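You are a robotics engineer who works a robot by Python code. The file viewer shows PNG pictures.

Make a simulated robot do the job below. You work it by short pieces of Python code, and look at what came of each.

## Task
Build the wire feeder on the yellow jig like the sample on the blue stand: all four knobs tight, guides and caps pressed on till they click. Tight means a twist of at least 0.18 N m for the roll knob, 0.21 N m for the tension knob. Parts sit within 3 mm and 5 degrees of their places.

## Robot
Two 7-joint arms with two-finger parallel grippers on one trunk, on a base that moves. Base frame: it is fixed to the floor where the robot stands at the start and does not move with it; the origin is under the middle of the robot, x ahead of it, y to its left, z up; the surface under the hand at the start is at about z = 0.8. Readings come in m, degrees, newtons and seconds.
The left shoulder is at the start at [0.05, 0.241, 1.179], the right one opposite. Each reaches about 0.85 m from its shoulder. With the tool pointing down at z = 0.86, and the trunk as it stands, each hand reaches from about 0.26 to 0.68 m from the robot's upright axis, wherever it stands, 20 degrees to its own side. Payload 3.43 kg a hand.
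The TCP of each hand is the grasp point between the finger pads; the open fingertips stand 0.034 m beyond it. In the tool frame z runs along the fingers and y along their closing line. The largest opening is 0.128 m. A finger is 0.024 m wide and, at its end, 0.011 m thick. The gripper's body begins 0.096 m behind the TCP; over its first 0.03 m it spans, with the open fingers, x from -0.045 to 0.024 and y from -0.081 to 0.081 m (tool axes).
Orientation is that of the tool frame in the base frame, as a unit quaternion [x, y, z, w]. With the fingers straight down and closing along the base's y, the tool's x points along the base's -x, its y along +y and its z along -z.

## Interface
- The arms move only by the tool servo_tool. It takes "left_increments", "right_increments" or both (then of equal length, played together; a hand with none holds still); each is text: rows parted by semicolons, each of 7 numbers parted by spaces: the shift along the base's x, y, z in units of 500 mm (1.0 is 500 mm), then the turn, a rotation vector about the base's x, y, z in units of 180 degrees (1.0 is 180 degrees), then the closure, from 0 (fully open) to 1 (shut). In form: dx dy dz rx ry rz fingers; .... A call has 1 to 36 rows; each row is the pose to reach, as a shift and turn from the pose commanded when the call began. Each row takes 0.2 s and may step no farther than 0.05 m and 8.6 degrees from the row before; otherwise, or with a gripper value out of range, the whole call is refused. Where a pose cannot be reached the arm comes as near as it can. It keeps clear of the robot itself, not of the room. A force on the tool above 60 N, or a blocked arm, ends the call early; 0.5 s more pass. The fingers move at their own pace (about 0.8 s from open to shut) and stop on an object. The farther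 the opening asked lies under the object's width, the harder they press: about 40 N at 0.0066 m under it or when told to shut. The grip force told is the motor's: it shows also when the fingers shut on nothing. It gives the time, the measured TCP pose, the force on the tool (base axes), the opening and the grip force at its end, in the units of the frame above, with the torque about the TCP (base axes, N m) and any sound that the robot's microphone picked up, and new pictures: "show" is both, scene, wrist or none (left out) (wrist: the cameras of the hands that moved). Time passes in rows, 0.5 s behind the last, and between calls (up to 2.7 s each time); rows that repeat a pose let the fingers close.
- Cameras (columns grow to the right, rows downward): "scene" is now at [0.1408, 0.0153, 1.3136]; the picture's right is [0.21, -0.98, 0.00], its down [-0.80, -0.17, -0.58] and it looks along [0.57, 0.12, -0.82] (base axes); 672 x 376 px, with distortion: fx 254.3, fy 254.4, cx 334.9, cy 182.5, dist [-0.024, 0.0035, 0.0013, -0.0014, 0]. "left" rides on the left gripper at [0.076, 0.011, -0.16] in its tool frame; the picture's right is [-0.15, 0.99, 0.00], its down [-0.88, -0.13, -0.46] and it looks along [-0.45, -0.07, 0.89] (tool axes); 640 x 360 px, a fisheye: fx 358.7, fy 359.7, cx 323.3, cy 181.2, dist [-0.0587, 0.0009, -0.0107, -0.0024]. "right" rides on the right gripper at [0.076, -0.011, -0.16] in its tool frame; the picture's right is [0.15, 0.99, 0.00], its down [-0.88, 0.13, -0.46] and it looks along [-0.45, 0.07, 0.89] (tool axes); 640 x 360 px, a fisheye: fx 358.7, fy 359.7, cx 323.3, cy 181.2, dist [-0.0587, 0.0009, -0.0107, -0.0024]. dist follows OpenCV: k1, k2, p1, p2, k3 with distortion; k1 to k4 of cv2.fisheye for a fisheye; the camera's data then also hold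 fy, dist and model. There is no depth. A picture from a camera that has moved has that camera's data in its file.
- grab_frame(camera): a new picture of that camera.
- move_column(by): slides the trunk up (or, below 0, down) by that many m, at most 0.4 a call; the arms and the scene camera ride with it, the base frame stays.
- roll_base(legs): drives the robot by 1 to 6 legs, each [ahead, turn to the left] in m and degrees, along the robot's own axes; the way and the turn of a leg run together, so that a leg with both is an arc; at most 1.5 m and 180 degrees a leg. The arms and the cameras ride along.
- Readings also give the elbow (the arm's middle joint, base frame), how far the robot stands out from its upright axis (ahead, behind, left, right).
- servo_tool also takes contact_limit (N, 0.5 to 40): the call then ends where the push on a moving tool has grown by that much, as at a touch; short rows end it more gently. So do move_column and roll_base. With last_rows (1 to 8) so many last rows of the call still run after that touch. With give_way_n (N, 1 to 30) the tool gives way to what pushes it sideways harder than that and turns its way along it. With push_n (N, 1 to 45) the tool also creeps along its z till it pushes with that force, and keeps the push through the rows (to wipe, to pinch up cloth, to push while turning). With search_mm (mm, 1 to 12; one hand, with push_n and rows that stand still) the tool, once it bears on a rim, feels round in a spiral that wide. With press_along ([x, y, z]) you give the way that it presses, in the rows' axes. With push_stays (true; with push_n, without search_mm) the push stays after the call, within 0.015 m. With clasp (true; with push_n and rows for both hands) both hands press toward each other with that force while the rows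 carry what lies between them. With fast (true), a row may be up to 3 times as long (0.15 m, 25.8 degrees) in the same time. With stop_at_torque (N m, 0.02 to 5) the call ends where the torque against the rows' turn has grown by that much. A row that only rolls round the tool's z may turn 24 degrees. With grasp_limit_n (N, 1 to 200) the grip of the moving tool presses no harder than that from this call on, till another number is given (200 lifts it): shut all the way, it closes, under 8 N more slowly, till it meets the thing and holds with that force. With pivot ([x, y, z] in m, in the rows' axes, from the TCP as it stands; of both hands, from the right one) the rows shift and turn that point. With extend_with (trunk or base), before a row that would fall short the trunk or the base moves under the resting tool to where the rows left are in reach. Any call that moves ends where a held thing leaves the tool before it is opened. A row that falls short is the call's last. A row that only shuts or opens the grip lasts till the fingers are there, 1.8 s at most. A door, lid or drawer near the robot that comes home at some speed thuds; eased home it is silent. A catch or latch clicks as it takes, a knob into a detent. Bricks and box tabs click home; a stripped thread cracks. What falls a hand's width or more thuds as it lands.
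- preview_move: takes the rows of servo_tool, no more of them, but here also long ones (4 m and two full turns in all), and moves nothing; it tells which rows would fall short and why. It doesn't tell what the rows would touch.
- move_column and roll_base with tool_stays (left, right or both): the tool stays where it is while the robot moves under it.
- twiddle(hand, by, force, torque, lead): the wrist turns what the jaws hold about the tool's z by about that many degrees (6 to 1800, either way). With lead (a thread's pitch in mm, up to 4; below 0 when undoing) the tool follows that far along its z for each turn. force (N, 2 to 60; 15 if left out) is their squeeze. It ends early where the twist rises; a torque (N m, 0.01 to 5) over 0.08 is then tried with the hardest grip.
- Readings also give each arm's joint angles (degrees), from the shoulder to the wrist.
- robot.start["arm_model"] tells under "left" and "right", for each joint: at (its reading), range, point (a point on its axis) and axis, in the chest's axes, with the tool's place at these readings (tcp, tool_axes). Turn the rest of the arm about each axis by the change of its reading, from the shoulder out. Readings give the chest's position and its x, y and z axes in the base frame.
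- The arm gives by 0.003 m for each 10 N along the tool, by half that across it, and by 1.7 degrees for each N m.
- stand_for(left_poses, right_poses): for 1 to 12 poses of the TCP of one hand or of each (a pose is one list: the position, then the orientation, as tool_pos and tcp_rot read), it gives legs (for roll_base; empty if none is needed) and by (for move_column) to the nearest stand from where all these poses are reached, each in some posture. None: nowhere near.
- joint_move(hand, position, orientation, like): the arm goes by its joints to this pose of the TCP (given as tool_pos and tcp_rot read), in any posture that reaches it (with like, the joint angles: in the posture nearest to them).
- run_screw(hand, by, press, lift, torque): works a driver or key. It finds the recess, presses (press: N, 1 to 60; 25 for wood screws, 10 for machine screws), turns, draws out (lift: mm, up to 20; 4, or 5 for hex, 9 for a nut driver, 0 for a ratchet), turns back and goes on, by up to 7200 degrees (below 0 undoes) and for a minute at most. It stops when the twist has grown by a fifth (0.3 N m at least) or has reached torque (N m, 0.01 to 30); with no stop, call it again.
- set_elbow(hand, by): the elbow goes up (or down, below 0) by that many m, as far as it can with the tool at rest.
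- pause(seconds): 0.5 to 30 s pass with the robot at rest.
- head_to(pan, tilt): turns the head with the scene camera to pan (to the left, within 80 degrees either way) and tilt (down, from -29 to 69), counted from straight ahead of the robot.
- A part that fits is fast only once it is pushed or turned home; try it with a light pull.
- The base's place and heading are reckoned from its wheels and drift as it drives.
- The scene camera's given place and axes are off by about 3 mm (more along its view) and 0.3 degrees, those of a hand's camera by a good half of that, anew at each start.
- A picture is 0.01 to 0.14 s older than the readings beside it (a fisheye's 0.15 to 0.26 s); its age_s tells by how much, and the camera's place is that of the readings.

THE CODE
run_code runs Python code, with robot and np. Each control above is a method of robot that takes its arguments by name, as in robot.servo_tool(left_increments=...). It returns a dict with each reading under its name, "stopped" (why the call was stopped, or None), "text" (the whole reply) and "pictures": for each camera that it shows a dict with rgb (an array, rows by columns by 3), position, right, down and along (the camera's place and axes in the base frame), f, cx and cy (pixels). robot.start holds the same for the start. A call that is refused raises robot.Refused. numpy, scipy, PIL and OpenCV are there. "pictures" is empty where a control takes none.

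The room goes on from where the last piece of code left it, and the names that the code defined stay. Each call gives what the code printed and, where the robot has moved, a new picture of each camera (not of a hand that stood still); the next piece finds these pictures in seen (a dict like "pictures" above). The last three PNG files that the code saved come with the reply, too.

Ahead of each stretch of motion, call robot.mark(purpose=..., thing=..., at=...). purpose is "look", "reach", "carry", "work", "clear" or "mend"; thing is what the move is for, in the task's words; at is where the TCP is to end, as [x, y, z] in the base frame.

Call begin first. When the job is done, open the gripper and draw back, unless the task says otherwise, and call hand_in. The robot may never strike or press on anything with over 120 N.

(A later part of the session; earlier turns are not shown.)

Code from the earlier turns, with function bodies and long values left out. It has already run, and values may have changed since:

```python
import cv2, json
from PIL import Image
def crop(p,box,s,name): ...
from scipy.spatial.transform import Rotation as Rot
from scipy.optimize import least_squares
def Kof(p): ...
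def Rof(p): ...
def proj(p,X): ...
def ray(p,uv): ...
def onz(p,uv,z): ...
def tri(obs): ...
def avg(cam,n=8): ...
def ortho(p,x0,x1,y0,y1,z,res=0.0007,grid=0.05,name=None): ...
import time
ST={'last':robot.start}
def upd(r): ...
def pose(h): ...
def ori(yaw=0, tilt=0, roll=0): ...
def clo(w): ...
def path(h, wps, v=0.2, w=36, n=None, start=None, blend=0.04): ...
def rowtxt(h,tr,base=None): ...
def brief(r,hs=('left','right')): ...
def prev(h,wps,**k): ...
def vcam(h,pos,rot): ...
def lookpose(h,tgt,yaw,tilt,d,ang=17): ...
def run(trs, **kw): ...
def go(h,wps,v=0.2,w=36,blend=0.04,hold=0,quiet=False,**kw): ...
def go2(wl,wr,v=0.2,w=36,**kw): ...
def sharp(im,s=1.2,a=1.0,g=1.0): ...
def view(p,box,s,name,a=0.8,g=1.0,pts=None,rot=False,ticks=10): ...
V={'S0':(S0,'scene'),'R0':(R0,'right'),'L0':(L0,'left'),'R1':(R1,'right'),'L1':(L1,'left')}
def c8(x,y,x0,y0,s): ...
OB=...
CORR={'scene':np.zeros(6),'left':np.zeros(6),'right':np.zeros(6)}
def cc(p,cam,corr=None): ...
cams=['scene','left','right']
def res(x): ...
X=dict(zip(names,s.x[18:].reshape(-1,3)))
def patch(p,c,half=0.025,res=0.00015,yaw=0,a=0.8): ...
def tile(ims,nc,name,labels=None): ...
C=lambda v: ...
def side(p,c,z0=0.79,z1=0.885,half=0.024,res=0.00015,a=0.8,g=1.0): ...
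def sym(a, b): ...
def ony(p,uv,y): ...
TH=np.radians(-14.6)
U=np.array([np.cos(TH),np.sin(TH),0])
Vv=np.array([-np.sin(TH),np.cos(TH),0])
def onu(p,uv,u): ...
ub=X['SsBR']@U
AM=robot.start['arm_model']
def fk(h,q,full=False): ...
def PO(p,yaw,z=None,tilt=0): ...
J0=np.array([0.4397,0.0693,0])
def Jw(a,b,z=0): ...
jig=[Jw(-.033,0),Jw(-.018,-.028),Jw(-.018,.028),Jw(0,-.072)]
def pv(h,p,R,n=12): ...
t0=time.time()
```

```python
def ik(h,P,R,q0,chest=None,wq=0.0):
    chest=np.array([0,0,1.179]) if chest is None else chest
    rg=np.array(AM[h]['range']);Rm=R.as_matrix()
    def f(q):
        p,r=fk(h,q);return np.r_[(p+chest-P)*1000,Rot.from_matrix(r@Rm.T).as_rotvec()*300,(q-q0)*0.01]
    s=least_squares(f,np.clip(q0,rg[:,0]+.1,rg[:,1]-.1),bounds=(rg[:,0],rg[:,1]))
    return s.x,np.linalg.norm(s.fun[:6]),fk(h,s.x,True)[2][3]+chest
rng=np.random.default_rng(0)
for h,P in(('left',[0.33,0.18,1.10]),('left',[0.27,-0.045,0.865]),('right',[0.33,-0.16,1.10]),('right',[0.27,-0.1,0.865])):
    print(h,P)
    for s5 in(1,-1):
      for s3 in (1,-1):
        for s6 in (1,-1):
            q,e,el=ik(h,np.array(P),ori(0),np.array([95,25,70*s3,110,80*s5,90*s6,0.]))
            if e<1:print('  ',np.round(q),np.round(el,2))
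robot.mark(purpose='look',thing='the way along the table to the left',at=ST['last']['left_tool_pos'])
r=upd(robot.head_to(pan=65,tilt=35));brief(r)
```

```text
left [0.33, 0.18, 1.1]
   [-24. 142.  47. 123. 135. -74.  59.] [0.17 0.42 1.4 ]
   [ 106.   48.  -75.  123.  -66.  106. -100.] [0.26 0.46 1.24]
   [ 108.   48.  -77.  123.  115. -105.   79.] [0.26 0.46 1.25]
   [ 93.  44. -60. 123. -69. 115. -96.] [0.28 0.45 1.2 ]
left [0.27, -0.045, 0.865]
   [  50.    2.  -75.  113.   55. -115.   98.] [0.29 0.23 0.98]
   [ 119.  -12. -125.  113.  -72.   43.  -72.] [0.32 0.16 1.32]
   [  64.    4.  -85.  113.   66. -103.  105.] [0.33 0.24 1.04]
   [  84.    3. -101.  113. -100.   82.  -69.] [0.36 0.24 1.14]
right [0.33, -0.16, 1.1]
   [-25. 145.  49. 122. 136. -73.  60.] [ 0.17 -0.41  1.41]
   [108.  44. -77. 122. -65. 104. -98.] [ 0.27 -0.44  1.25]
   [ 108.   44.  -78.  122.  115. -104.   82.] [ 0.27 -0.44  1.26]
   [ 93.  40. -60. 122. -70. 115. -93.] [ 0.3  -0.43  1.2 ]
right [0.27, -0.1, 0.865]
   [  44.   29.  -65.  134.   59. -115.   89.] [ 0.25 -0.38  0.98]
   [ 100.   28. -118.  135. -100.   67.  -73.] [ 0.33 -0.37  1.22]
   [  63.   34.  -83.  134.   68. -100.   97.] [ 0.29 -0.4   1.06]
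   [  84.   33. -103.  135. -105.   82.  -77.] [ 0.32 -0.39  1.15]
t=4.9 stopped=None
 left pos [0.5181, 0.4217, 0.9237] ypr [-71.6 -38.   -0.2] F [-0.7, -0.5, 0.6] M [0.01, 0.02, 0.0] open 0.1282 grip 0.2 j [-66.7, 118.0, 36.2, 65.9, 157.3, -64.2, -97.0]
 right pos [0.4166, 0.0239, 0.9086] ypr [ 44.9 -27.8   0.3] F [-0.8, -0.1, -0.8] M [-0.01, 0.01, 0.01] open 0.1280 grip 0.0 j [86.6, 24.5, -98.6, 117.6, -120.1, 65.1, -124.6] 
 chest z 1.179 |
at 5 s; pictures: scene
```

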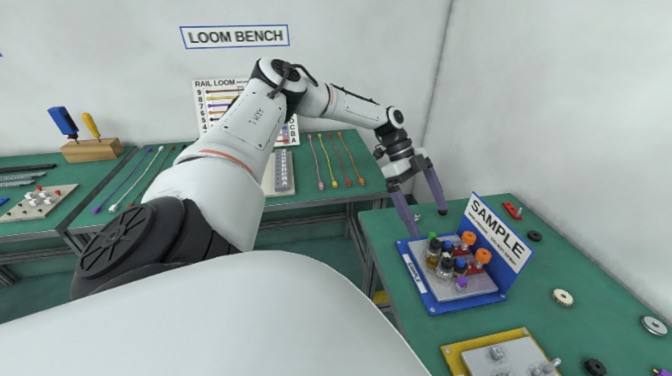

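```python
robot.mark(purpose='clear',thing='hands up before driving to the jig',at=[0.33,-0.16,1.10])
r=go2([([0.42,0.38,1.11],ori(-40,15),0.09)],[([0.33,-0.16,1.10],ori(0),0.07)])
R2=avg('right',4);L2=avg('left',4);V['R2']=(R2,'right');V['L2']=(L2,'left')
try:
    r=upd(robot.joint_move(hand='left',position=[0.33,0.20,1.11],orientation=[0,1,0,0],like=[106,48,-75,123,-66,106,-100]));brief(r)
except robot.Refused as e: print('refused',e)
print(ST['last']['stands out'],ST['last']['left_elbow'],ST['last']['right_elbow'])
```

```text
t=8.1 stopped=None
 left pos [0.4178, 0.381, 1.1091] ypr [-40.1 -14.7  -0.1] F [0.3, 0.0, -0.1] M [-0.04, 0.01, -0.01] open 0.0900 grip 0.0 j [-3.7, 125.0, 8.2, 105.5, 130.7, -70.5, -24.0]
 right pos [0.3299, -0.1605, 1.0986] ypr [-0.1 -0.2 -0.2] F [-0.9, -1.1, 0.0] M [-0.01, -0.01, 0.02] open 0.0702 grip 0.0 j [109.9, 44.2, -79.2, 122.0, -64.6, 102.9, -98.0] 
 chest z 1.1772 | left joints allow a turn about the tool's z of: [160.0, -210.0] | right joints allow a turn about the tool's z of: [300.0, -80.0]
t=13.9 stopped=None
 left pos [0.3301, 0.2006, 1.1099] ypr [-0.  -0.1  0.2] F [1.2, 0.8, 0.2] M [-0.02, 0.0, 0.0] open 0.0900 grip 0.1 j [108.5, 51.6, -75.7, 122.5, -63.9, 107.2, -103.6]
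 right pos [0.3299, -0.1605, 1.0986] ypr [-0.1 -0.2 -0.2] F [0.3, 0.1, -0.7] M [0.01, 0.01, 0.01] open 0.0702 grip 0.2 j [109.7, 44.3, -79.1, 122.1, -64.8, 102.8, -97.9] 
 chest z 1.1784 | 
[0.375, 0.28, 0.536, 0.507] [0.2452, 0.4723, 1.2478] [0.2716, -0.4432, 1.2603]
at 14 s; pictures: scene, right, left
```

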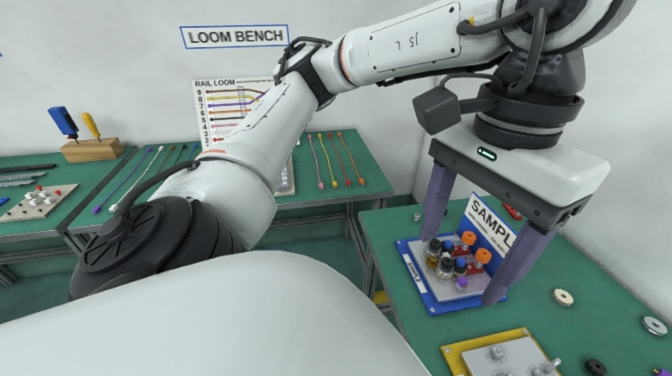

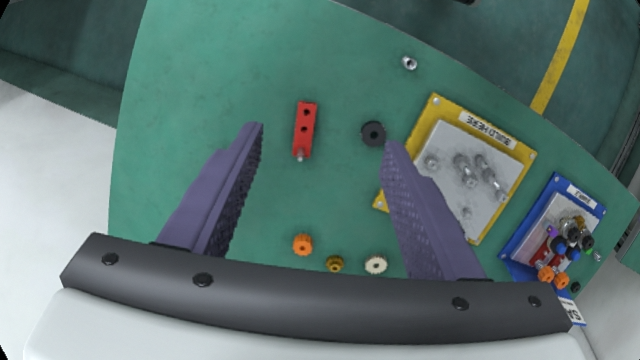

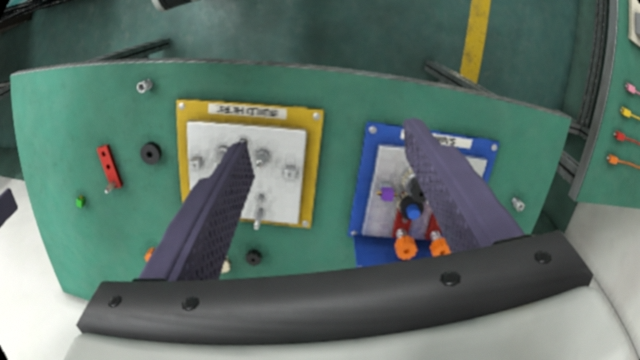

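```python
L3=avg('left',4);V['L3']=(L3,'left')
robot.mark(purpose='reach',thing='stand in front of the yellow jig',at=[0.46,-0.03,1.10])
r=upd(robot.roll_base(legs=[[0,75.1],[0.20,0],[0.0785,-90]]));brief(r);print(r['robot x, y, heading'])
r=upd(robot.head_to(pan=0,tilt=58));print(r['robot x, y, heading'])
S4=avg('scene',4);R4=avg('right',4);L4=avg('left',4)
view(S4,(150,60,550,300),3,'a.png')
```

```text
t=22.7 stopped=None
 left pos [0.476, 0.3547, 1.1106] ypr [-11.8   0.    0. ] F [0.2, -0.2, 0.1] M [0.01, -0.01, 0.02] open 0.0900 grip 0.0 j [108.4, 51.6, -75.6, 122.4, -63.9, 107.2, -103.6]
 right pos [0.4019, 0.0035, 1.0991] ypr [-12.   -0.1  -0.3] F [-0.8, 0.1, 0.7] M [-0.02, 0.02, -0.01] open 0.0702 grip 0.1 j [109.5, 44.2, -79.0, 122.0, -64.8, 102.9, -98.0] 
 chest z 1.1789 | 
[0.1089, 0.2262, -11.7]
[0.109, 0.2262, -11.7]
at 24 s; pictures: scene, right, left, a.png
```

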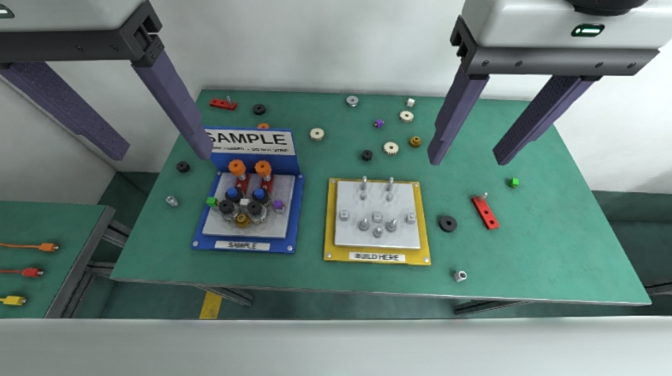

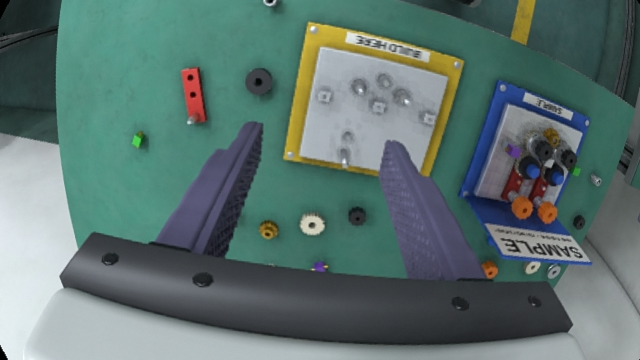

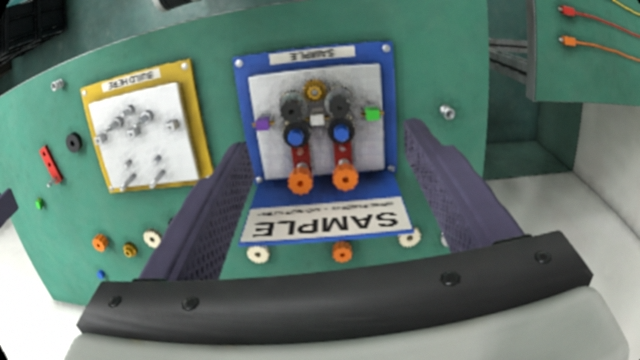

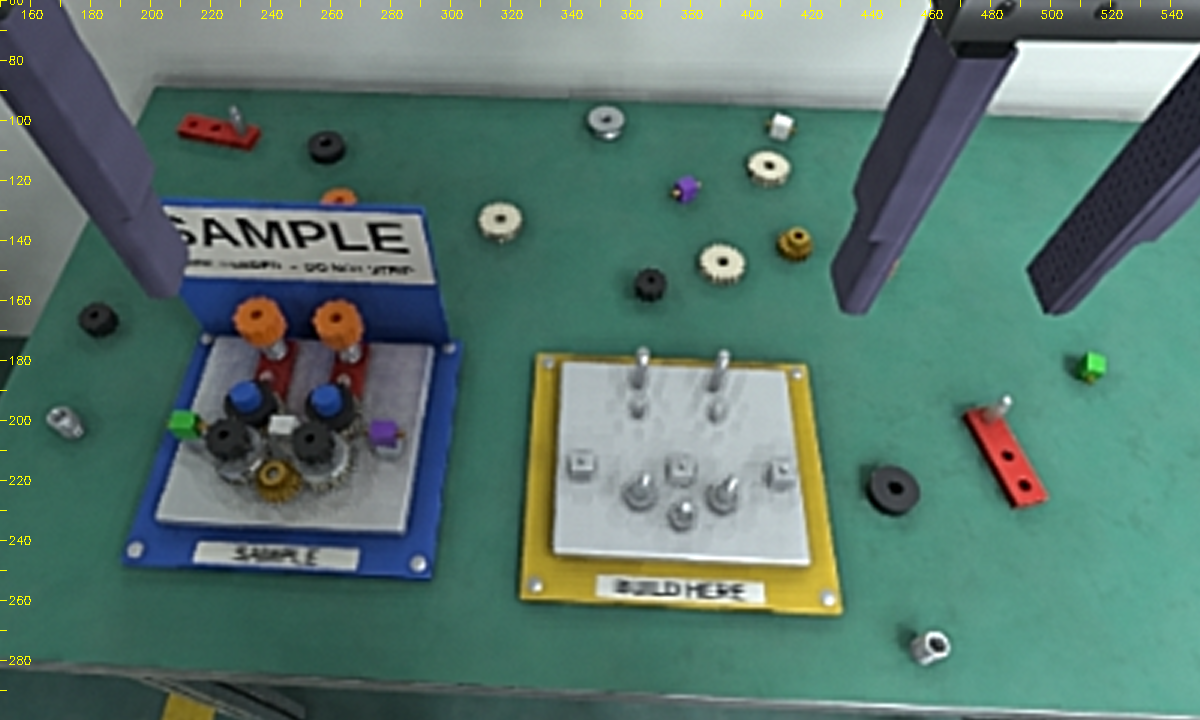

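```python
def reg2d(pairs):
    A=np.array([a[:2] for a,b in pairs]);B=np.array([b[:2] for a,b in pairs]);ca,cb=A.mean(0),B.mean(0)
    H=(A-ca).T@(B-cb);th=np.arctan2(H[0,1]-H[1,0],H[0,0]+H[1,1]);R=np.array([[np.cos(th),-np.sin(th)],[np.sin(th),np.cos(th)]])
    return th,cb-R@ca,np.abs((A-ca)@R.T+cb-B).max()
ob={'sFL':(535,586),'sFR':(828,599),'sBL':(548,363),'sBR':(797,373),'SsFL':(135,550),'SsFR':(418,564),'gearC':(500,217),'gearA':(722,261),'proll1':(896,488)}
p=cc(S4,'scene')
th,t,e=reg2d([(X[n],onz(p,(150+u/3,60+v/3),X[n][2])) for n,(u,v) in ob.items()]);print(np.degrees(th),t,e)
R=np.array([[np.cos(th),-np.sin(th)],[np.sin(th),np.cos(th)]]);ax=R.T@(np.array([0.109,0.2262])-t)
print('true axis u,v',ax@U[:2],ax@Vv[:2],'heading rel',-11.7-np.degrees(th)+14.6)
ed=onz(p,[(150,281.5),(350,290),(549,298)],0.799);hd=np.radians(-11.7);print((ed[:,:2]-[0.109,0.2262])@[np.cos(hd),np.sin(hd)])
```

```text
-0.01162556727214675 [ 0.0041 -0.0003] 0.0032638858974600726
true axis u,v 0.044377604267357686 0.24567211064657302 heading rel 2.9116255672721465
[0.2404 0.2248 0.2062]
at 24 s; pictures: none, as the robot has not moved
```

```python
r=upd(robot.roll_base(legs=[[0.082,-1.4]]));brief(r);print(r['robot x, y, heading'],r['chest position'],r['chest axes'])
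S5=avg('scene',6);R5=avg('right',6);L5=avg('left',6)
view(S5,(140,90,560,320),3,'a.png');view(R5,(120,0,600,290),2.5,'b.png')
```

```text
t=25.8 stopped=None
 left pos [0.5593, 0.3295, 1.1103] ypr [-13.2   0.    0. ] F [0.0, -0.7, -0.3] M [0.03, 0.0, 0.06] open 0.0900 grip 0.1 j [108.3, 51.6, -75.6, 122.4, -63.9, 107.2, -103.6]
 right pos [0.4772, -0.0213, 1.0998] ypr [-13.3  -0.3  -0.2] F [-0.8, -0.6, -0.1] M [0.01, 0.02, 0.02] open 0.0702 grip 0.1 j [109.5, 44.2, -79.0, 122.0, -64.8, 102.9, -98.0] 
 chest z 1.1793 | 
[0.1922, 0.2119, -13.2] [0.1913, 0.2104, 1.1793] [[0.9734, -0.229, -0.0006], [0.229, 0.9734, 0.0], [0.0005, -0.0001, 1.0]]
at 26 s; pictures: scene, right, left, a.png, b.png
```

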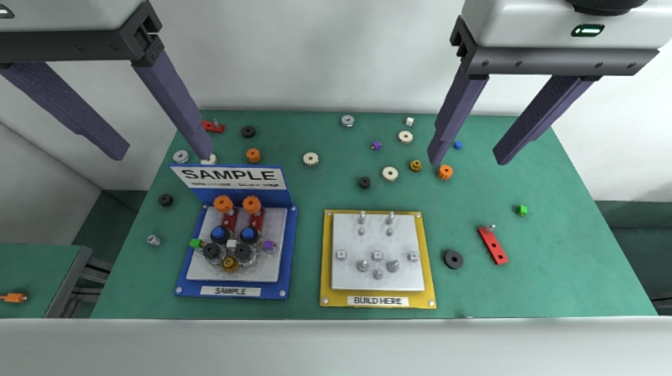

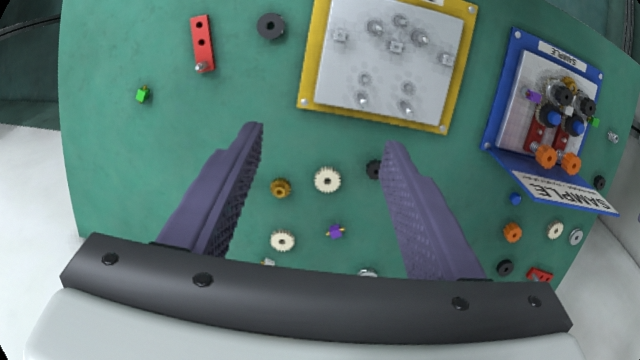

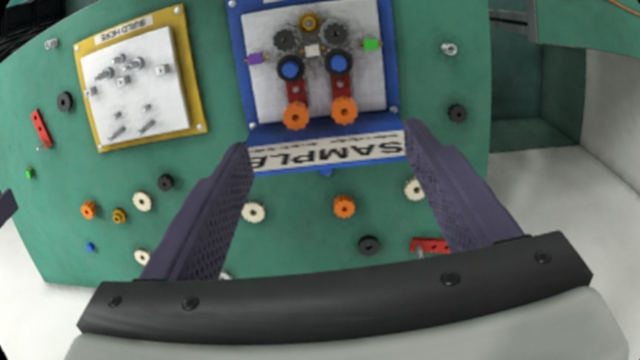

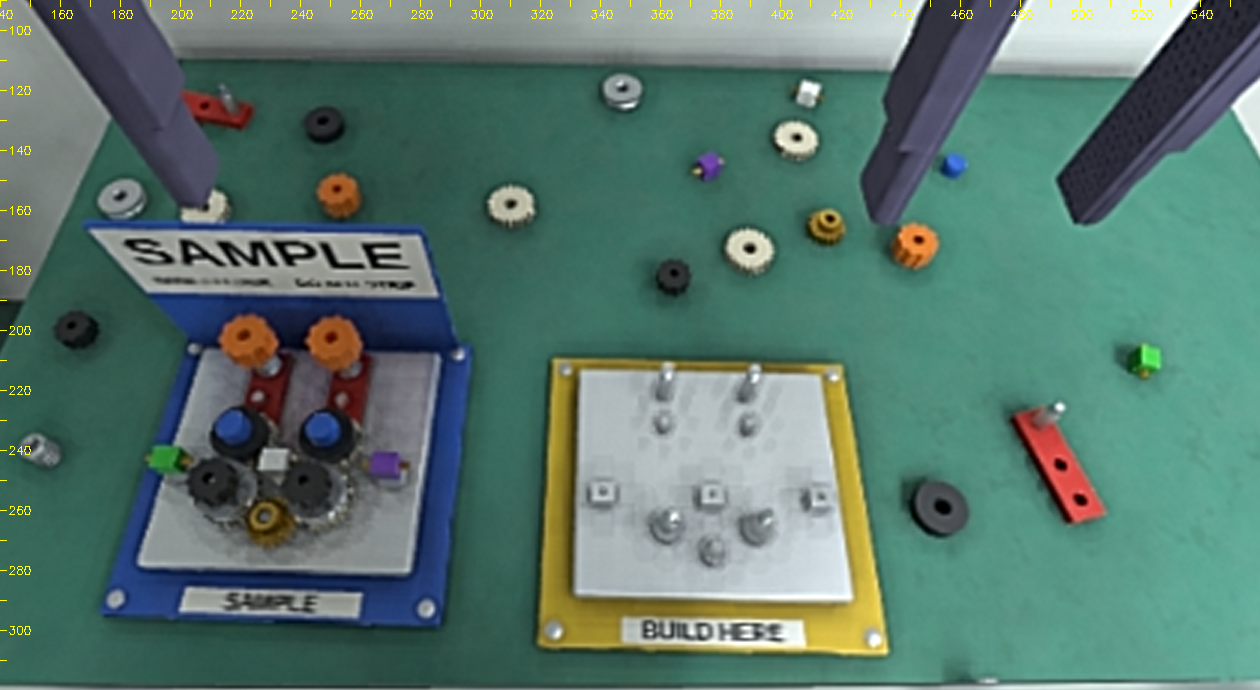

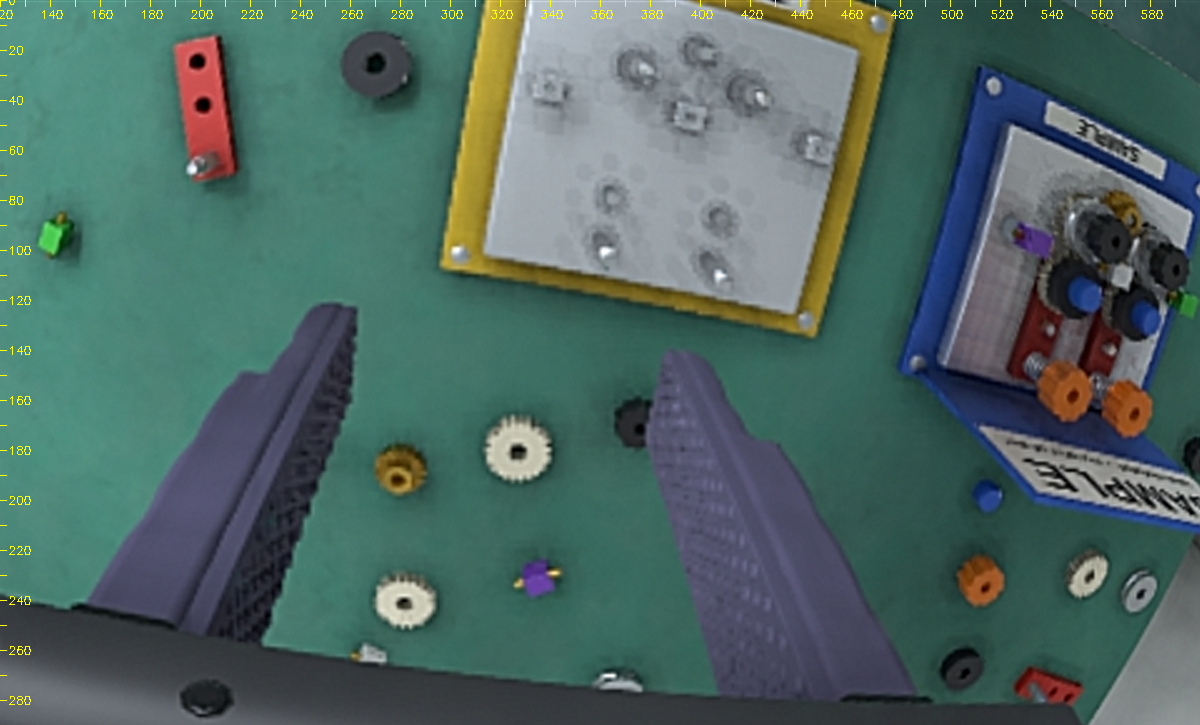

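```python
V['S5']=(S5,'scene');V['R5']=(R5,'right');V['L5']=(L5,'left');V['S4']=(S4,'scene');V['R4']=(R4,'right');V['L4']=(L4,'left')
def toolplane(p,h,axis,val,ra,rb,res=0.0002,ps=None):
    pp,rr=ps or pose(h)
    a=np.arange(ra[0],ra[1],res);b=np.arange(rb[0],rb[1],res);B,A=np.meshgrid(b,a,indexing='ij')
    T=np.zeros((A.size,3));o=[i for i in range(3) if i!=axis];T[:,axis]=val;T[:,o[0]]=A.ravel();T[:,o[1]]=B.ravel()
    uv=proj(p,rr.apply(T)+pp).reshape(*A.shape,2).astype(np.float32)
    im=cv2.remap(sharp(p['rgb'],1.2,0.8,0.8),uv[...,0],uv[...,1],cv2.INTER_CUBIC)
    for x in np.arange(np.ceil(ra[0]/.005)*.005,ra[1],.005):
        for y in np.arange(np.ceil(rb[0]/.005)*.005,rb[1],.005):
            cv2.circle(im,(int(round((x-ra[0])/res)),int(round((y-rb[0])/res))),1,(255,0,255),-1)
        if round(x*1000)%10==0: cv2.putText(im,'%d'%round(x*1000),(int((x-ra[0])/res)-6,10),0,0.35,(255,255,0),1)
    for y in np.arange(np.ceil(rb[0]/.01)*.01,rb[1],.01): cv2.putText(im,'%d'%round(y*1000),(0,int((y-rb[0])/res)+4),0,0.35,(255,255,0),1)
    return im
a=toolplane(C('R5'),'right',0,0.012,(-0.07,0.07),(-0.08,0.05))
b=toolplane(C('S5'),'right',0,0.012,(-0.07,0.07),(-0.08,0.05))
Image.fromarray(np.hstack([a,b])).save('a.png')
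a=toolplane(C('R5'),'right',1,0.0351,(-0.04,0.04),(-0.08,0.05))
b=toolplane(C('S5'),'right',1,-0.0351,(-0.04,0.04),(-0.08,0.05))
c=toolplane(C('S5'),'left',1,0.045,(-0.04,0.04),(-0.08,0.05))
Image.fromarray(np.hstack([a,b,c])).save('b.png')
```

```text
at 26 s; pictures: a.png, b.png
```

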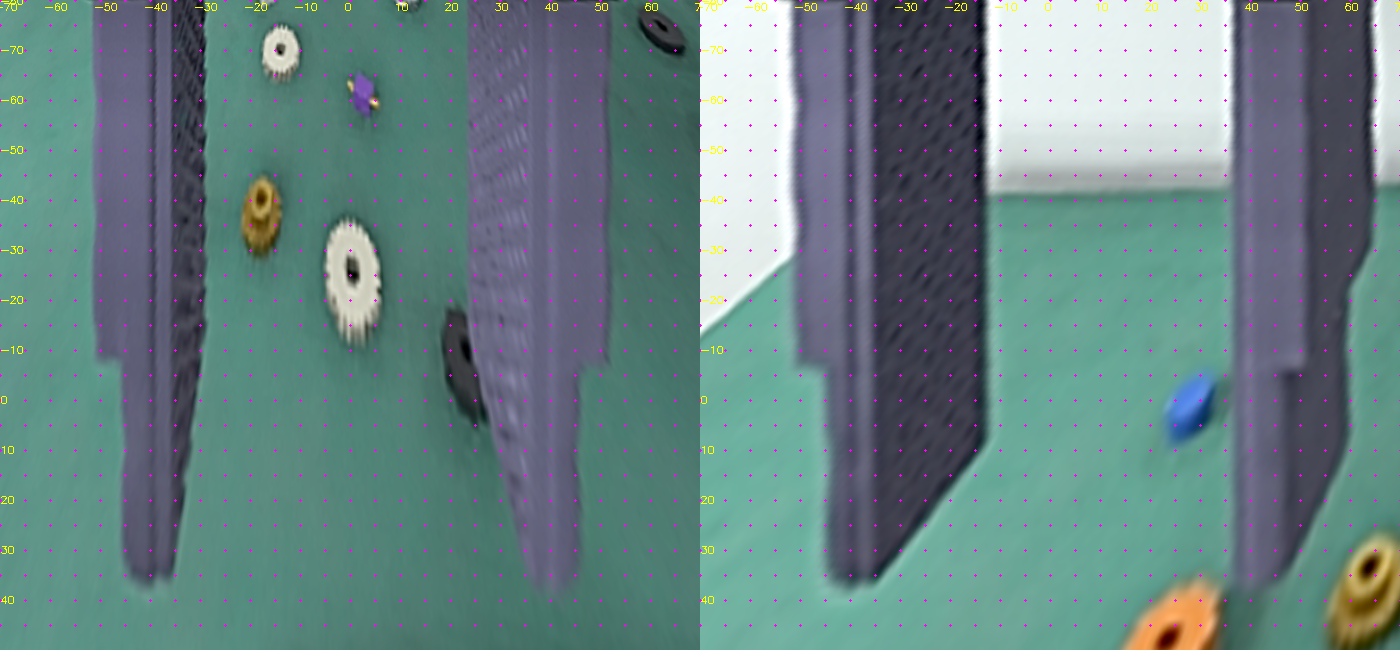

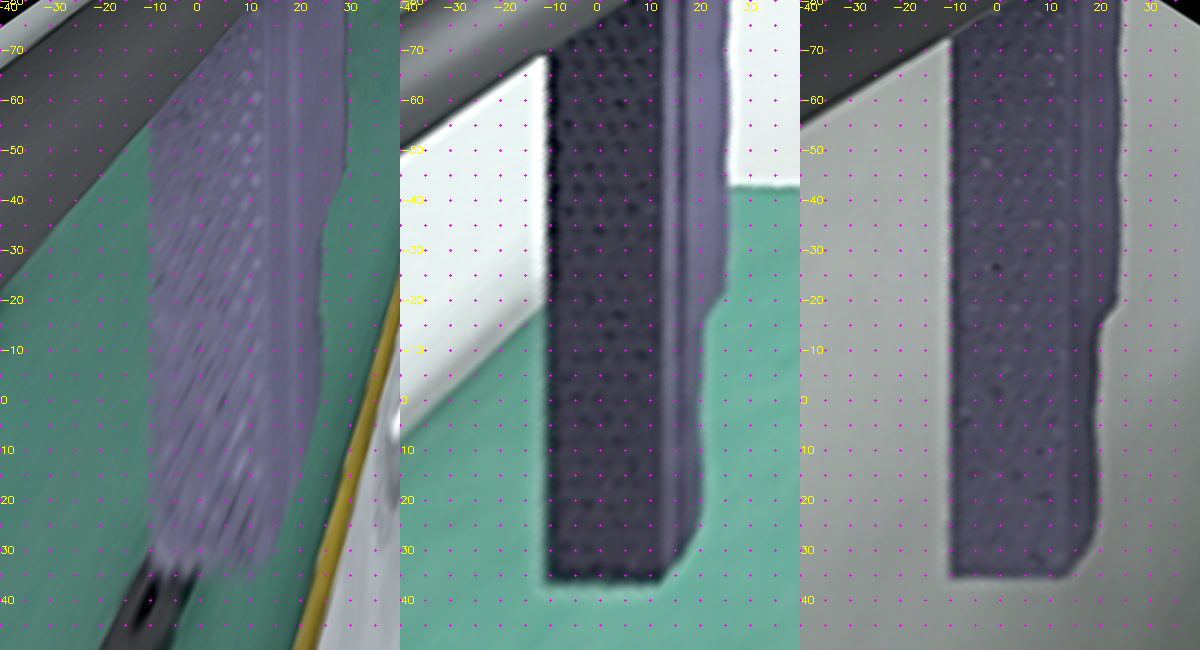

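```python
from scipy.ndimage import map_coordinates, gaussian_filter1d, gaussian_filter
def samp(img,uv):
    return map_coordinates(img,[uv[...,1].ravel(),uv[...,0].ravel()],order=3,mode='nearest',prefilter=True).reshape(uv.shape[:-1])
def chan(p,w):
    return (p['rgb'].astype(np.float32)**1.0)@np.array(w,np.float32)
def fitc(p,c,r,pol,w=(.33,.33,.33),rng=0.0025,arc=None,fixr=False,it=3,n=40,ret=False):
    # circle in the level plane through c; pol=+1: brighter outside
    c=np.array(c,float);u0=proj(p,c)[0]
    x0,y0=int(max(0,u0[0]-70)),int(max(0,u0[1]-70));img=chan(p,w)[y0:y0+140,x0:x0+140]
    a=np.linspace(0,2*np.pi,n,endpoint=False) if arc is None else np.radians(np.linspace(arc[0],arc[1],n))
    D=np.c_[np.cos(a),np.sin(a),0*a];r0=r
    for k in range(it):
        rs=r+np.linspace(-1,1,41)*min(rng,0.8*r)
        Pw=c+D[:,None,:]*rs[None,:,None];uv=proj(p,Pw.reshape(-1,3)).reshape(n,len(rs),2)-[x0,y0]
        I=samp(img,uv);G=pol*np.gradient(gaussian_filter1d(I,1.5,axis=1,mode='nearest'),axis=1)
        j=G[:,1:-1].argmax(1)+1;i=np.arange(n);g0,g1,g2=G[i,j-1],G[i,j],G[i,j+1]
        re=rs[j]+np.clip(0.5*(g0-g2)/np.minimum(g0-2*g1+g2,-1e-6),-1,1)*(rs[1]-rs[0])
        wt=np.clip(g1/max(np.median(g1),1e-6),0,1)*((j>1)&(j<len(rs)-2))
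        E=c[:2]+D[:,:2]*re[:,None]
        s=least_squares(lambda x:np.r_[wt*(np.linalg.norm(E-x[:2],axis=1)-x[2])*1000,(x[2]-r0)*(1e5 if fixr else 300)],[c[0],c[1],r],loss='cauchy',f_scale=0.3,x_scale=0.001)
        c[:2]=s.x[:2];r=s.x[2]
    e=np.median(np.abs(s.fun[:-1]))
    return (c,r,e,E) if ret else (c,r,e)
STAND={v:0 for v in V}
for v in('S4','R4','L4'):STAND[v]=1
for v in('S5','R5','L5'):STAND[v]=2
DR={0:np.zeros(4),1:np.array([0,0.0041,-0.0003,0]),2:np.array([0,0.0041,-0.0003,0])}  # stand-0 frame -> frame of that stand (about the jig)
def drift(Xp,d):
    c,s=np.cos(d[0]),np.sin(d[0]);Y=np.atleast_2d(Xp)-[0.44,0.07,0]
    return np.c_[c*Y[:,0]-s*Y[:,1],s*Y[:,0]+c*Y[:,1],Y[:,2]]+[0.44+d[1],0.07+d[2],d[3]]
FE={}
for n in('sFR','sFL','sBR','sBL'):FE[n]=(0.0042,-1,(0,0,1))
for n in('SsFR','SsFL','SsBR','SsBL'):FE[n]=(0.0042,-1,(1,0,0))
for n in('gearA','gearB','gearC','gearD'):FE[n]=(0.0052,1,(.33,.33,.33))
for n in('oknob1','oknob2','SoL','SoR','pinion'):FE[n]=(0.004,1,(1,0,0))
for n in('bknob1','bknob2','SkL','SkR'):FE[n]=(0.003,1,(.33,.33,.33))
for n in('proll1','proll2'):FE[n]=(0.0052,1,(.33,.33,.33))
for n in('droll1','droll2'):FE[n]=(0.0052,1,(.5,.2,.3))
X['arm1h']=onz(C('R5'),(198.8,24.6),0.8088)-[0.0041,0,0];X['arm1m']=onz(C('R5'),(201,41.8),0.8088)-[0.0041,0,0];X['arm2m']=onz(C('L1'),(598.3,107),0.8095);X['arm2h']=onz(C('L1'),(611.3,99.4),0.8095)
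for n in('arm1h','arm1m','arm2h','arm2m'):FE[n]=(0.0042,1,(1,0,0))
X['oknob2']=onz(C('L5'),(344.5,208),0.824)-[0.0041,0,0]
AO={}
for v in ['S0','R0','L0','R1','L1','R2','L2','L3','S4','R4','L4','S5','R5','L5']:
    p=C(v)
    for n,(r,pol,w) in FE.items():
        Y=drift(X[n],DR[STAND[v]])[0];uv=proj(p,Y)[0]
        if not(8<uv[0]<p['rgb'].shape[1]-8 and 8<uv[1]<(315 if v[0]=='S' else 275)):continue
        c,rr,e=fitc(p,Y,r,pol,w,rng=0.0033,it=4)
        # contrast check
        a=np.linspace(0,6.28,16,endpoint=False);D=np.c_[np.cos(a),np.sin(a),0*a];im=chan(p,w)
        o=samp(im,proj(p,c+D*(r+0.003)));i=samp(im,proj(p,c+D*r*0.3)).mean()
        con=np.percentile(pol*(o-i),15)/max(o.mean(),i)
        if e<0.3 and abs(rr-r)<0.0012 and np.linalg.norm(c-Y)<0.004 and con>0.2: AO.setdefault(n,{})[v]=tuple(proj(p,c)[0])
for n in FE: print(n,list(AO.get(n,{})))
```

```text
sFR ['R0', 'L0', 'R2', 'L2', 'L3', 'S4', 'R4', 'L4', 'S5', 'L5']
sFL ['S0', 'L0', 'L1', 'R2', 'L2', 'L3', 'R4', 'L4', 'S5', 'R5', 'L5']
sBR ['S0', 'R0', 'R1', 'R2', 'R4', 'R5', 'L5']
sBL ['R0', 'L2', 'L3', 'S5', 'R5', 'L5']
SsFR ['S0', 'R0', 'L0', 'R2', 'L2', 'L3', 'S4', 'R4', 'L4', 'S5', 'R5']
SsFL ['S0', 'R0', 'L0', 'R2', 'L3', 'S4', 'R4', 'L4', 'S5', 'R5']
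SsBR ['S0', 'R0', 'L0', 'R1', 'R2', 'L3', 'S4', 'R4', 'L4', 'S5', 'R5', 'L5']
SsBL ['L1', 'S4', 'S5', 'L5']
gearA ['S0', 'R0', 'R1', 'R2', 'L2', 'S4', 'R4', 'S5', 'R5']
gearB ['S0', 'R1', 'S4', 'S5', 'R5']
gearC ['S0', 'R1', 'S4', 'L4', 'S5', 'L5']
gearD ['L1', 'L2', 'R4', 'L4', 'R5', 'L5']
oknob1 ['S0', 'R0', 'L0', 'R1', 'L4', 'S5', 'L5']
oknob2 ['R4', 'L4', 'S5', 'R5', 'L5']
SoL ['S0', 'L0', 'L1', 'L2', 'S4', 'R4', 'L4', 'S5', 'R5', 'L5']
SoR ['S0', 'L0', 'L1', 'L2', 'L3', 'S4', 'R4', 'L4', 'S5', 'R5', 'L5']
pinion ['S0', 'R0', 'R1', 'R2', 'S4', 'R4', 'L4', 'S5', 'R5', 'L5']
bknob1 ['S0', 'L2', 'L3', 'S4', 'R4', 'S5', 'R5', 'L5']
bknob2 ['S0', 'L1', 'L2', 'S4', 'R4', 'S5', 'R5', 'L5']
SkL ['S0', 'L0', 'L1', 'R2', 'L2', 'S4', 'R4', 'L4', 'R5']
SkR ['S0', 'L0', 'L1', 'R2', 'L2', 'L3', 'S4', 'R4', 'L4', 'S5', 'R5']
proll1 ['S0', 'R2', 'L3', 'S4', 'R4', 'L4', 'S5', 'R5', 'L5']
proll2 ['S4', 'S5']
droll1 ['S0', 'S4']
droll2 ['L1', 'L2', 'R4', 'S5', 'R5']
arm1h ['S0', 'R0', 'L0', 'R2', 'L2', 'L3', 'S4', 'R4', 'L4', 'S5', 'R5', 'L5']
arm1m ['S0', 'L0', 'R2', 'L2', 'L3', 'S4', 'R4', 'L4', 'S5', 'R5', 'L5']
arm2h ['L1', 'L2']
arm2m ['L1', 'L2', 'S5', 'L5']
at 26 s; pictures: none, as the robot has not moved
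```

```python
def bundle(AO,OB,verbose=True):
    global X
    obs={}
    for n,d in AO.items():
        for v,uv in d.items(): obs.setdefault(v,[]).append((n,uv,0.25))
    for n,d in OB.items():
        for v,uv in d.items():
            if v not in AO.get(n,{}): obs.setdefault(v,[]).append((n,uv,0.5))
    cnt={}
    for v in obs:
        for n,_,_ in obs[v]:cnt[n]=cnt.get(n,0)+1
    nm=[n for n in cnt if cnt[n]>=2];ix={n:i for i,n in enumerate(nm)};vs=list(obs)
    A={v:(np.array([ix[n] for n,_,_ in obs[v] if n in ix]),np.array([u for n,u,_ in obs[v] if n in ix]),np.array([s for n,_,s in obs[v] if n in ix])) for v in vs}
    o2=26+6*len(vs)
    def f(x):
        co={c:x[6*i:6*i+6] for i,c in enumerate(cams)};dr={0:np.zeros(4),1:x[18:22],2:x[22:26]};Y=x[o2:].reshape(-1,3);out=[]
        for k,v in enumerate(vs):
            p,c=V[v];i,u,s=A[v];e=x[26+6*k:32+6*k]
            rr=(proj(cc(p,c,co[c]+e),drift(Y[i],dr[STAND[v]]))-u)/s[:,None]
            nn=np.linalg.norm(rr,axis=1,keepdims=True);out.append((rr*np.sqrt(2*(np.sqrt(1+nn**2)-1))/np.maximum(nn,1e-9)).ravel())
            out.append(e/np.array([.0003]*3+[.0012]*3))
        for c in cams: out.append(co[c]/((1 if c=='scene' else 0.55)*np.array([.002,.002,.004,.004,.004,.004])))
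        out.append(np.array([x[21],x[25]])/0.0004)
        return np.concatenate(out)
    x0=np.r_[np.concatenate([CORR[c] for c in cams]),DR[1],DR[2],np.zeros(6*len(vs)),np.array([X[n] for n in nm]).ravel()]
    s=least_squares(f,x0,x_scale=0.001,max_nfev=25)
    cov=np.linalg.inv(s.jac.T@s.jac);sd=np.sqrt(np.diag(cov))
    for i,c in enumerate(cams):
        CORR[c]=s.x[6*i:6*i+6].copy();print(c,CORR[c][:3]*1000,np.degrees(CORR[c][3:]),'sd',sd[6*i:6*i+3]*1000,np.degrees(sd[6*i+3:6*i+6]))
    DR[1]=s.x[18:22].copy();DR[2]=s.x[22:26].copy();print(DR,'cost',2*s.cost/len(s.fun))
    for n in nm:X[n]=s.x[o2:].reshape(-1,3)[ix[n]].copy()
    return {v:s.x[26+6*k:32+6*k] for k,v in enumerate(vs)}
PE=bundle(AO,OB)
for v in PE:print(v,PE[v][:3]*1000,np.degrees(PE[v][3:]))
W={n:drift(X[n],DR[2])[0] for n in X}
for n in W:print(n,W[n])
```

```text
scene [ 0.0067 -2.1776  2.1739] [ 0.1648 -0.1437 -0.0614] sd [0.7455 0.8473 0.9045] [0.0794 0.0778 0.071 ]
left [ 0.0865 -0.8892 -0.7312] [0.1648 0.1314 0.0868] sd [0.5318 0.6191 0.8251] [0.0599 0.0598 0.0592]
right [ 0.8377 -1.0554 -1.6221] [-0.0122 -0.0336 -0.1197] sd [0.5499 0.6859 0.7929] [0.06   0.0617 0.0613]
{0: array([0., 0., 0., 0.]), 1: array([-0.0007,  0.0036,  0.0003,  0.0001]), 2: array([ 0.0001,  0.0046, -0.0002, -0.0007])} cost 0.31173288826836576
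S0 [-0.0123  0.005  -0.1819] [ 0.0192 -0.0215 -0.0018]
L0 [ 0.0945  0.0316 -0.3828] [ 0.0391  0.0762 -0.0595]
L1 [-0.1221 -0.0096  0.1385] [0.0175 0.0212 0.0289]
R2 [ 0.1493 -0.0266  0.0516] [-0.0198 -0.0298  0.0386]
L2 [ 0.0927 -0.1573  0.1754] [-0.0645 -0.0406  0.0195]
L3 [-0.0744  0.0774  0.4404] [ 0.0313 -0.02    0.0481]
R4 [ 0.0254 -0.1386  0.2501] [-0.054  -0.0047  0.0365]
L4 [-0.0554  0.1432 -0.0131] [0.0677 0.0128 0.0063]
S5 [ 0.0626 -0.0482  0.392 ] [-0.0237 -0.0094  0.0141]
R5 [-0.0602  0.2353 -0.3838] [ 0.0464  0.0063 -0.0701]
L5 [ 0.0711 -0.1514 -0.372 ] [-0.0421 -0.0104 -0.0176]
R0 [ 0.0101 -0.0165  0.0033] [-0.0058  0.0205  0.009 ]
R1 [-0.0623 -0.132   0.0487] [ 0.0295 -0.0023 -0.0496]
S4 [-0.0502 -0.0057 -0.1979] [ 0.0193  0.018  -0.0178]
sFR [ 0.3452 -0.0059  0.8074]
sFL [0.3942 0.1802 0.8077]
sBR [ 0.5121 -0.0497  0.8079]
sBL [0.5613 0.1364 0.8074]
pFR [0.3657 0.0013 0.8188]
pFL [0.4099 0.1645 0.8162]
pBR [ 0.5101 -0.0366  0.8169]
pBL [0.5535 0.1259 0.8169]
studR [0.5068 0.0232 0.8647]
studL [0.5209 0.077  0.8643]
pin [0.4116 0.0766 0.8455]
pivL [0.4976 0.0838 0.8351]
pivR [0.4829 0.0283 0.8361]
drvR [0.4197 0.0464 0.8616]
drvL [0.4327 0.0984 0.8633]
gearA [ 0.6293 -0.029   0.8081]
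gearB [ 0.7301 -0.109   0.8083]
gearC [0.716  0.1472 0.8079]
pinion [ 0.6363 -0.0982  0.8169]
oknob1 [ 0.5983 -0.1547  0.8223]
bknob1 [0.615  0.0394 0.8187]
bknob2 [0.6732 0.4817 0.8185]
proll2 [0.8441 0.2929 0.8099]
proll1 [ 0.407  -0.0818  0.81  ]
arm2h [0.8999 0.4179 0.8084]
arm2p [0.8752 0.3682 0.838 ]
purple [ 0.7163 -0.0241  0.8155]
white [ 0.7806 -0.1406  0.8142]
cap1 [ 0.6719 -0.2303  0.8102]
green [ 0.469  -0.2775  0.8173]
arm1p [ 0.4435 -0.1748  0.8369]
spring1 [ 0.3021 -0.0558  0.8167]
SoL [0.5991 0.3361 0.8771]
SoR [0.5847 0.2817 0.8772]
SkL [0.5118 0.359  0.8712]
SkR [0.4976 0.3047 0.8711]
ScL [0.5464 0.3492 0.8629]
ScR [0.532  0.2957 0.8635]
Spin [0.4903 0.3357 0.8471]
Sgreen [0.5377 0.3933 0.8537]
SsFL [0.4726 0.4396 0.8082]
SsFR [0.4239 0.2535 0.808 ]
SsBL [0.6391 0.3965 0.8086]
SsBR [0.59   0.2089 0.8074]
gearD [0.7704 0.3935 0.8084]
droll2 [0.7976 0.4615 0.81  ]
droll1 [0.8214 0.025  0.8095]
cap2 [0.6806 0.2726 0.8103]
spring2 [0.5803 0.4956 0.8224]
oknob2 [0.7524 0.2826 0.8222]
arm1h [ 0.3898 -0.1748  0.8083]
arm1m [ 0.4139 -0.1754  0.8076]
arm2m [0.889  0.3963 0.8082]
at 26 s; pictures: none, as the robot has not moved
```

```python
JC=np.mean([W[n] for n in('sFR','sFL','sBR','sBL')],0);SC=np.mean([W[n] for n in('SsFR','SsFL','SsBR','SsBL')],0)
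JY=-14.72;TH=np.radians(JY);U=np.array([np.cos(TH),np.sin(TH),0]);Vv=np.array([-np.sin(TH),np.cos(TH),0])
for n in('studR','studL','pivR','pivL','drvR','drvL','pin','pFR','pFL','pBR','pBL'):print(n,np.round([(W[n]-JC)@U*1000,(W[n]-JC)@Vv*1000],1))
for n in('SoR','SoL','ScR','ScL','SkR','SkL','Spin','Sgreen'):print(n,np.round([(W[n]-SC)@U*1000,(W[n]-SC)@Vv*1000],1))
TZ=0.798;TIP=0.034
def snap(h,name=None,n=5):
    p=avg(h,n);p['pose']=pose(h) if h!='scene' else None
    if name: V[name]=(p,h);STAND[name]=2
    return cc(p,h)
def mark(purpose,thing,at): robot.mark(purpose=purpose,thing=thing,at=[round(float(a),4) for a in at])
def at(p,z): return np.array([p[0],p[1],z])
hv=at(W['pinion'],0.818+0.04+TIP)
print(pv('right',hv,ori(-70)))
mark('reach','pinion',at(W['pinion'],0.8435))
r=go('right',[(hv+[0,0,0.05],ori(-70),0.04),(hv,ori(-70),0.04)],w=40)
p=snap('right','P1')
print(fitc(p,W['pinion'],0.004,1,(1,0,0)),fitc(p,W['pinion'],0.008,-1,(1,0,0),rng=0.0015))
tile([patch(p,at(W['pinion'],0.808),0.022,0.0001),patch(p,W['pinion'],0.022,0.0001),patch(p,W['gearA'],0.022,0.0001)],3,'a.png')
```

```text
studR [ 62.5 -27.1]
studL [62.5 28.6]
pivR [ 38.2 -28.2]
pivL [38.3 29.2]
drvR [-27.6 -26.7]
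drvL [-28.3  26.8]
pin [-43.1   0.4]
pFR [-68.4 -84.1]
pFL [-67.  85.]
pBR [ 80.9 -84. ]
pBL [81.6 84.1]
SoR [ 62.5 -28. ]
SoL [62.5 28.3]
ScR [  7.9 -27.8]
ScL [ 8.2 27.6]
SkR [-27.6 -27.9]
SkL [-27.7  28.3]
Spin [-42.6   0.3]
Sgreen [-11.3  68.1]
every row is in reach
t=28.7 stopped=None
 right pos [0.6362, -0.0974, 0.8904] ypr [-69.9  -0.1  -0.2] F [0.8, 0.4, -0.6] M [0.02, -0.05, 0.02] open 0.0399 grip 0.1 j [87.8, 38.4, -96.2, 90.2, -91.7, 82.8, -71.4] 
 chest z 1.1792 | right joints allow a turn about the tool's z of: [240.0, -100.0]
(array([ 0.6355, -0.0987,  0.8169]), np.float64(0.004303054579046137), np.float64(0.08178326535038881)) (array([ 0.6356, -0.0988,  0.8169]), np.float64(0.008346663433167109), np.float64(0.08857622847786875))
at 29 s; pictures: scene, right, a.png
```

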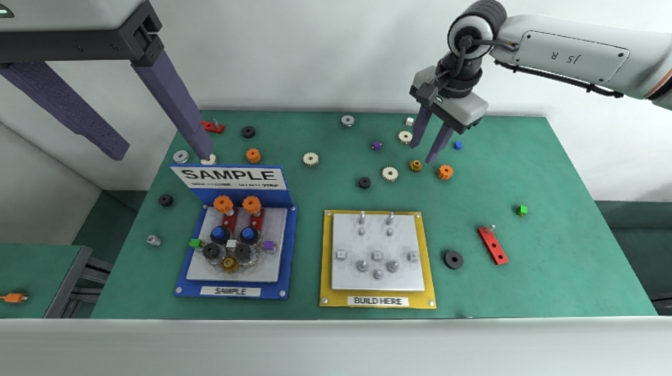

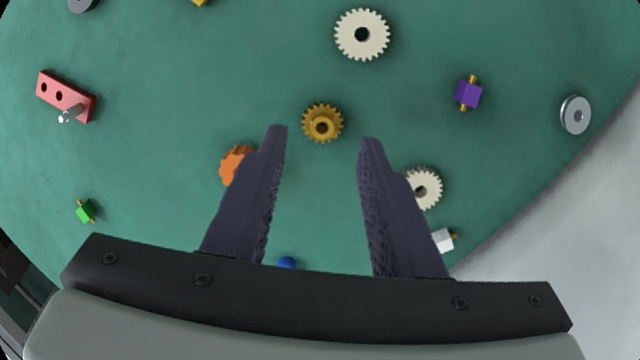

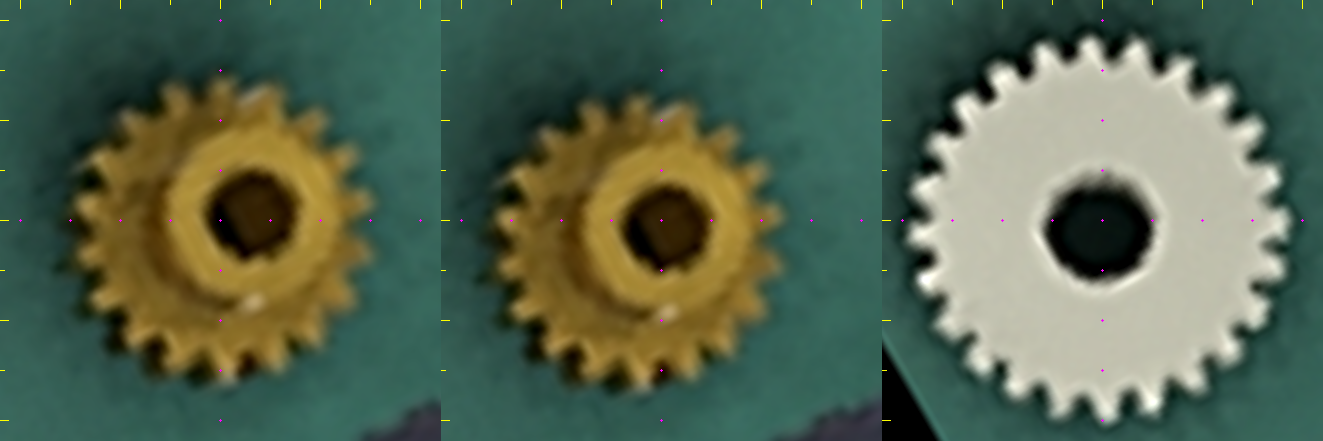

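```python
def teeth(p,c,r0,r1,w=(1,0,0),Ns=range(14,34),arcs=None,ret=False):
    a=np.linspace(0,2*np.pi,720,endpoint=False);D=np.c_[np.cos(a),np.sin(a),0*a];im=chan(p,w)
    I=np.mean([samp(im,proj(p,np.array(c)+D*r)) for r in np.linspace(r0,r1,4)],0)
    m=np.ones(720)
    if arcs:
        m=np.zeros(720)
        for a0,a1 in arcs: m[((np.degrees(a)-a0)%360)<=((a1-a0)%360)]=1
    I=I-gaussian_filter1d(I,25,mode='wrap')
    out={N:np.sum(m*I*np.exp(1j*N*a))/m.sum() for N in Ns}
    N=max(out,key=lambda n:abs(out[n]))
    return N,round(float((np.degrees(np.angle(out[N]))/N)%(360/N)),2),round(abs(out[N]),1)
cP=fitc(p,at(W['pinion'],0.8178),0.0043,1,(1,0,0))[0];cA=fitc(p,W['gearA'],0.0054,1)
print(cP,cA,teeth(p,at(cP,0.808),0.0128,0.0142),teeth(p,cA[0],0.017,0.0185))
HELD={}
mark('reach','pinion',at(cP,0.8435))
def down_grip(h,P,R,v=0.1,via=None,**kw):
    tr=path(h,(via or [])+[(P,R,None)],v=v,blend=0.01)
    tr+=[tr[-1],(tr[-1][0],tr[-1][1],1.0)]
    r=run({h:tr},**kw);brief(r,(h,));return r
r=down_grip('right',at(cP,0.8435),ori(-70))
p=snap('right')
def intool(h,Xw,ps=None):
    pp,rr=ps or pose(h);return rr.inv().apply(np.array(Xw)-pp)
c=fitc(p,cP,0.0043,1,(1,0,0));print(c,intool('right',c[0]))
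view(p,(260,80,390,190),8,'a.png')
```

```text
[ 0.6354 -0.0984  0.8178] (array([ 0.6282, -0.0287,  0.8081]), np.float64(0.005154875240517691), np.float64(0.12135901662020535)) (18, 0.6, np.float64(15.1)) (24, 2.34, np.float64(32.0))
t=30.7 stopped=None
 right pos [0.6349, -0.0968, 0.8453] ypr [-70.    0.1   0.2] F [0.3, 1.0, -0.1] M [0.01, 0.04, 0.01] open 0.0001 grip 31.1 j [83.2, 38.0, -97.8, 88.8, -95.2, 77.7, -71.6] 
 chest z 1.1792 | right joints allow a turn about the tool's z of: [240.0, -100.0]
(array([ 0.6361, -0.0982,  0.8178]), np.float64(0.004649470137052976), np.float64(0.6353268128754014)) [-0.0018  0.0006  0.0275]
at 31 s; pictures: scene, right, a.png
```

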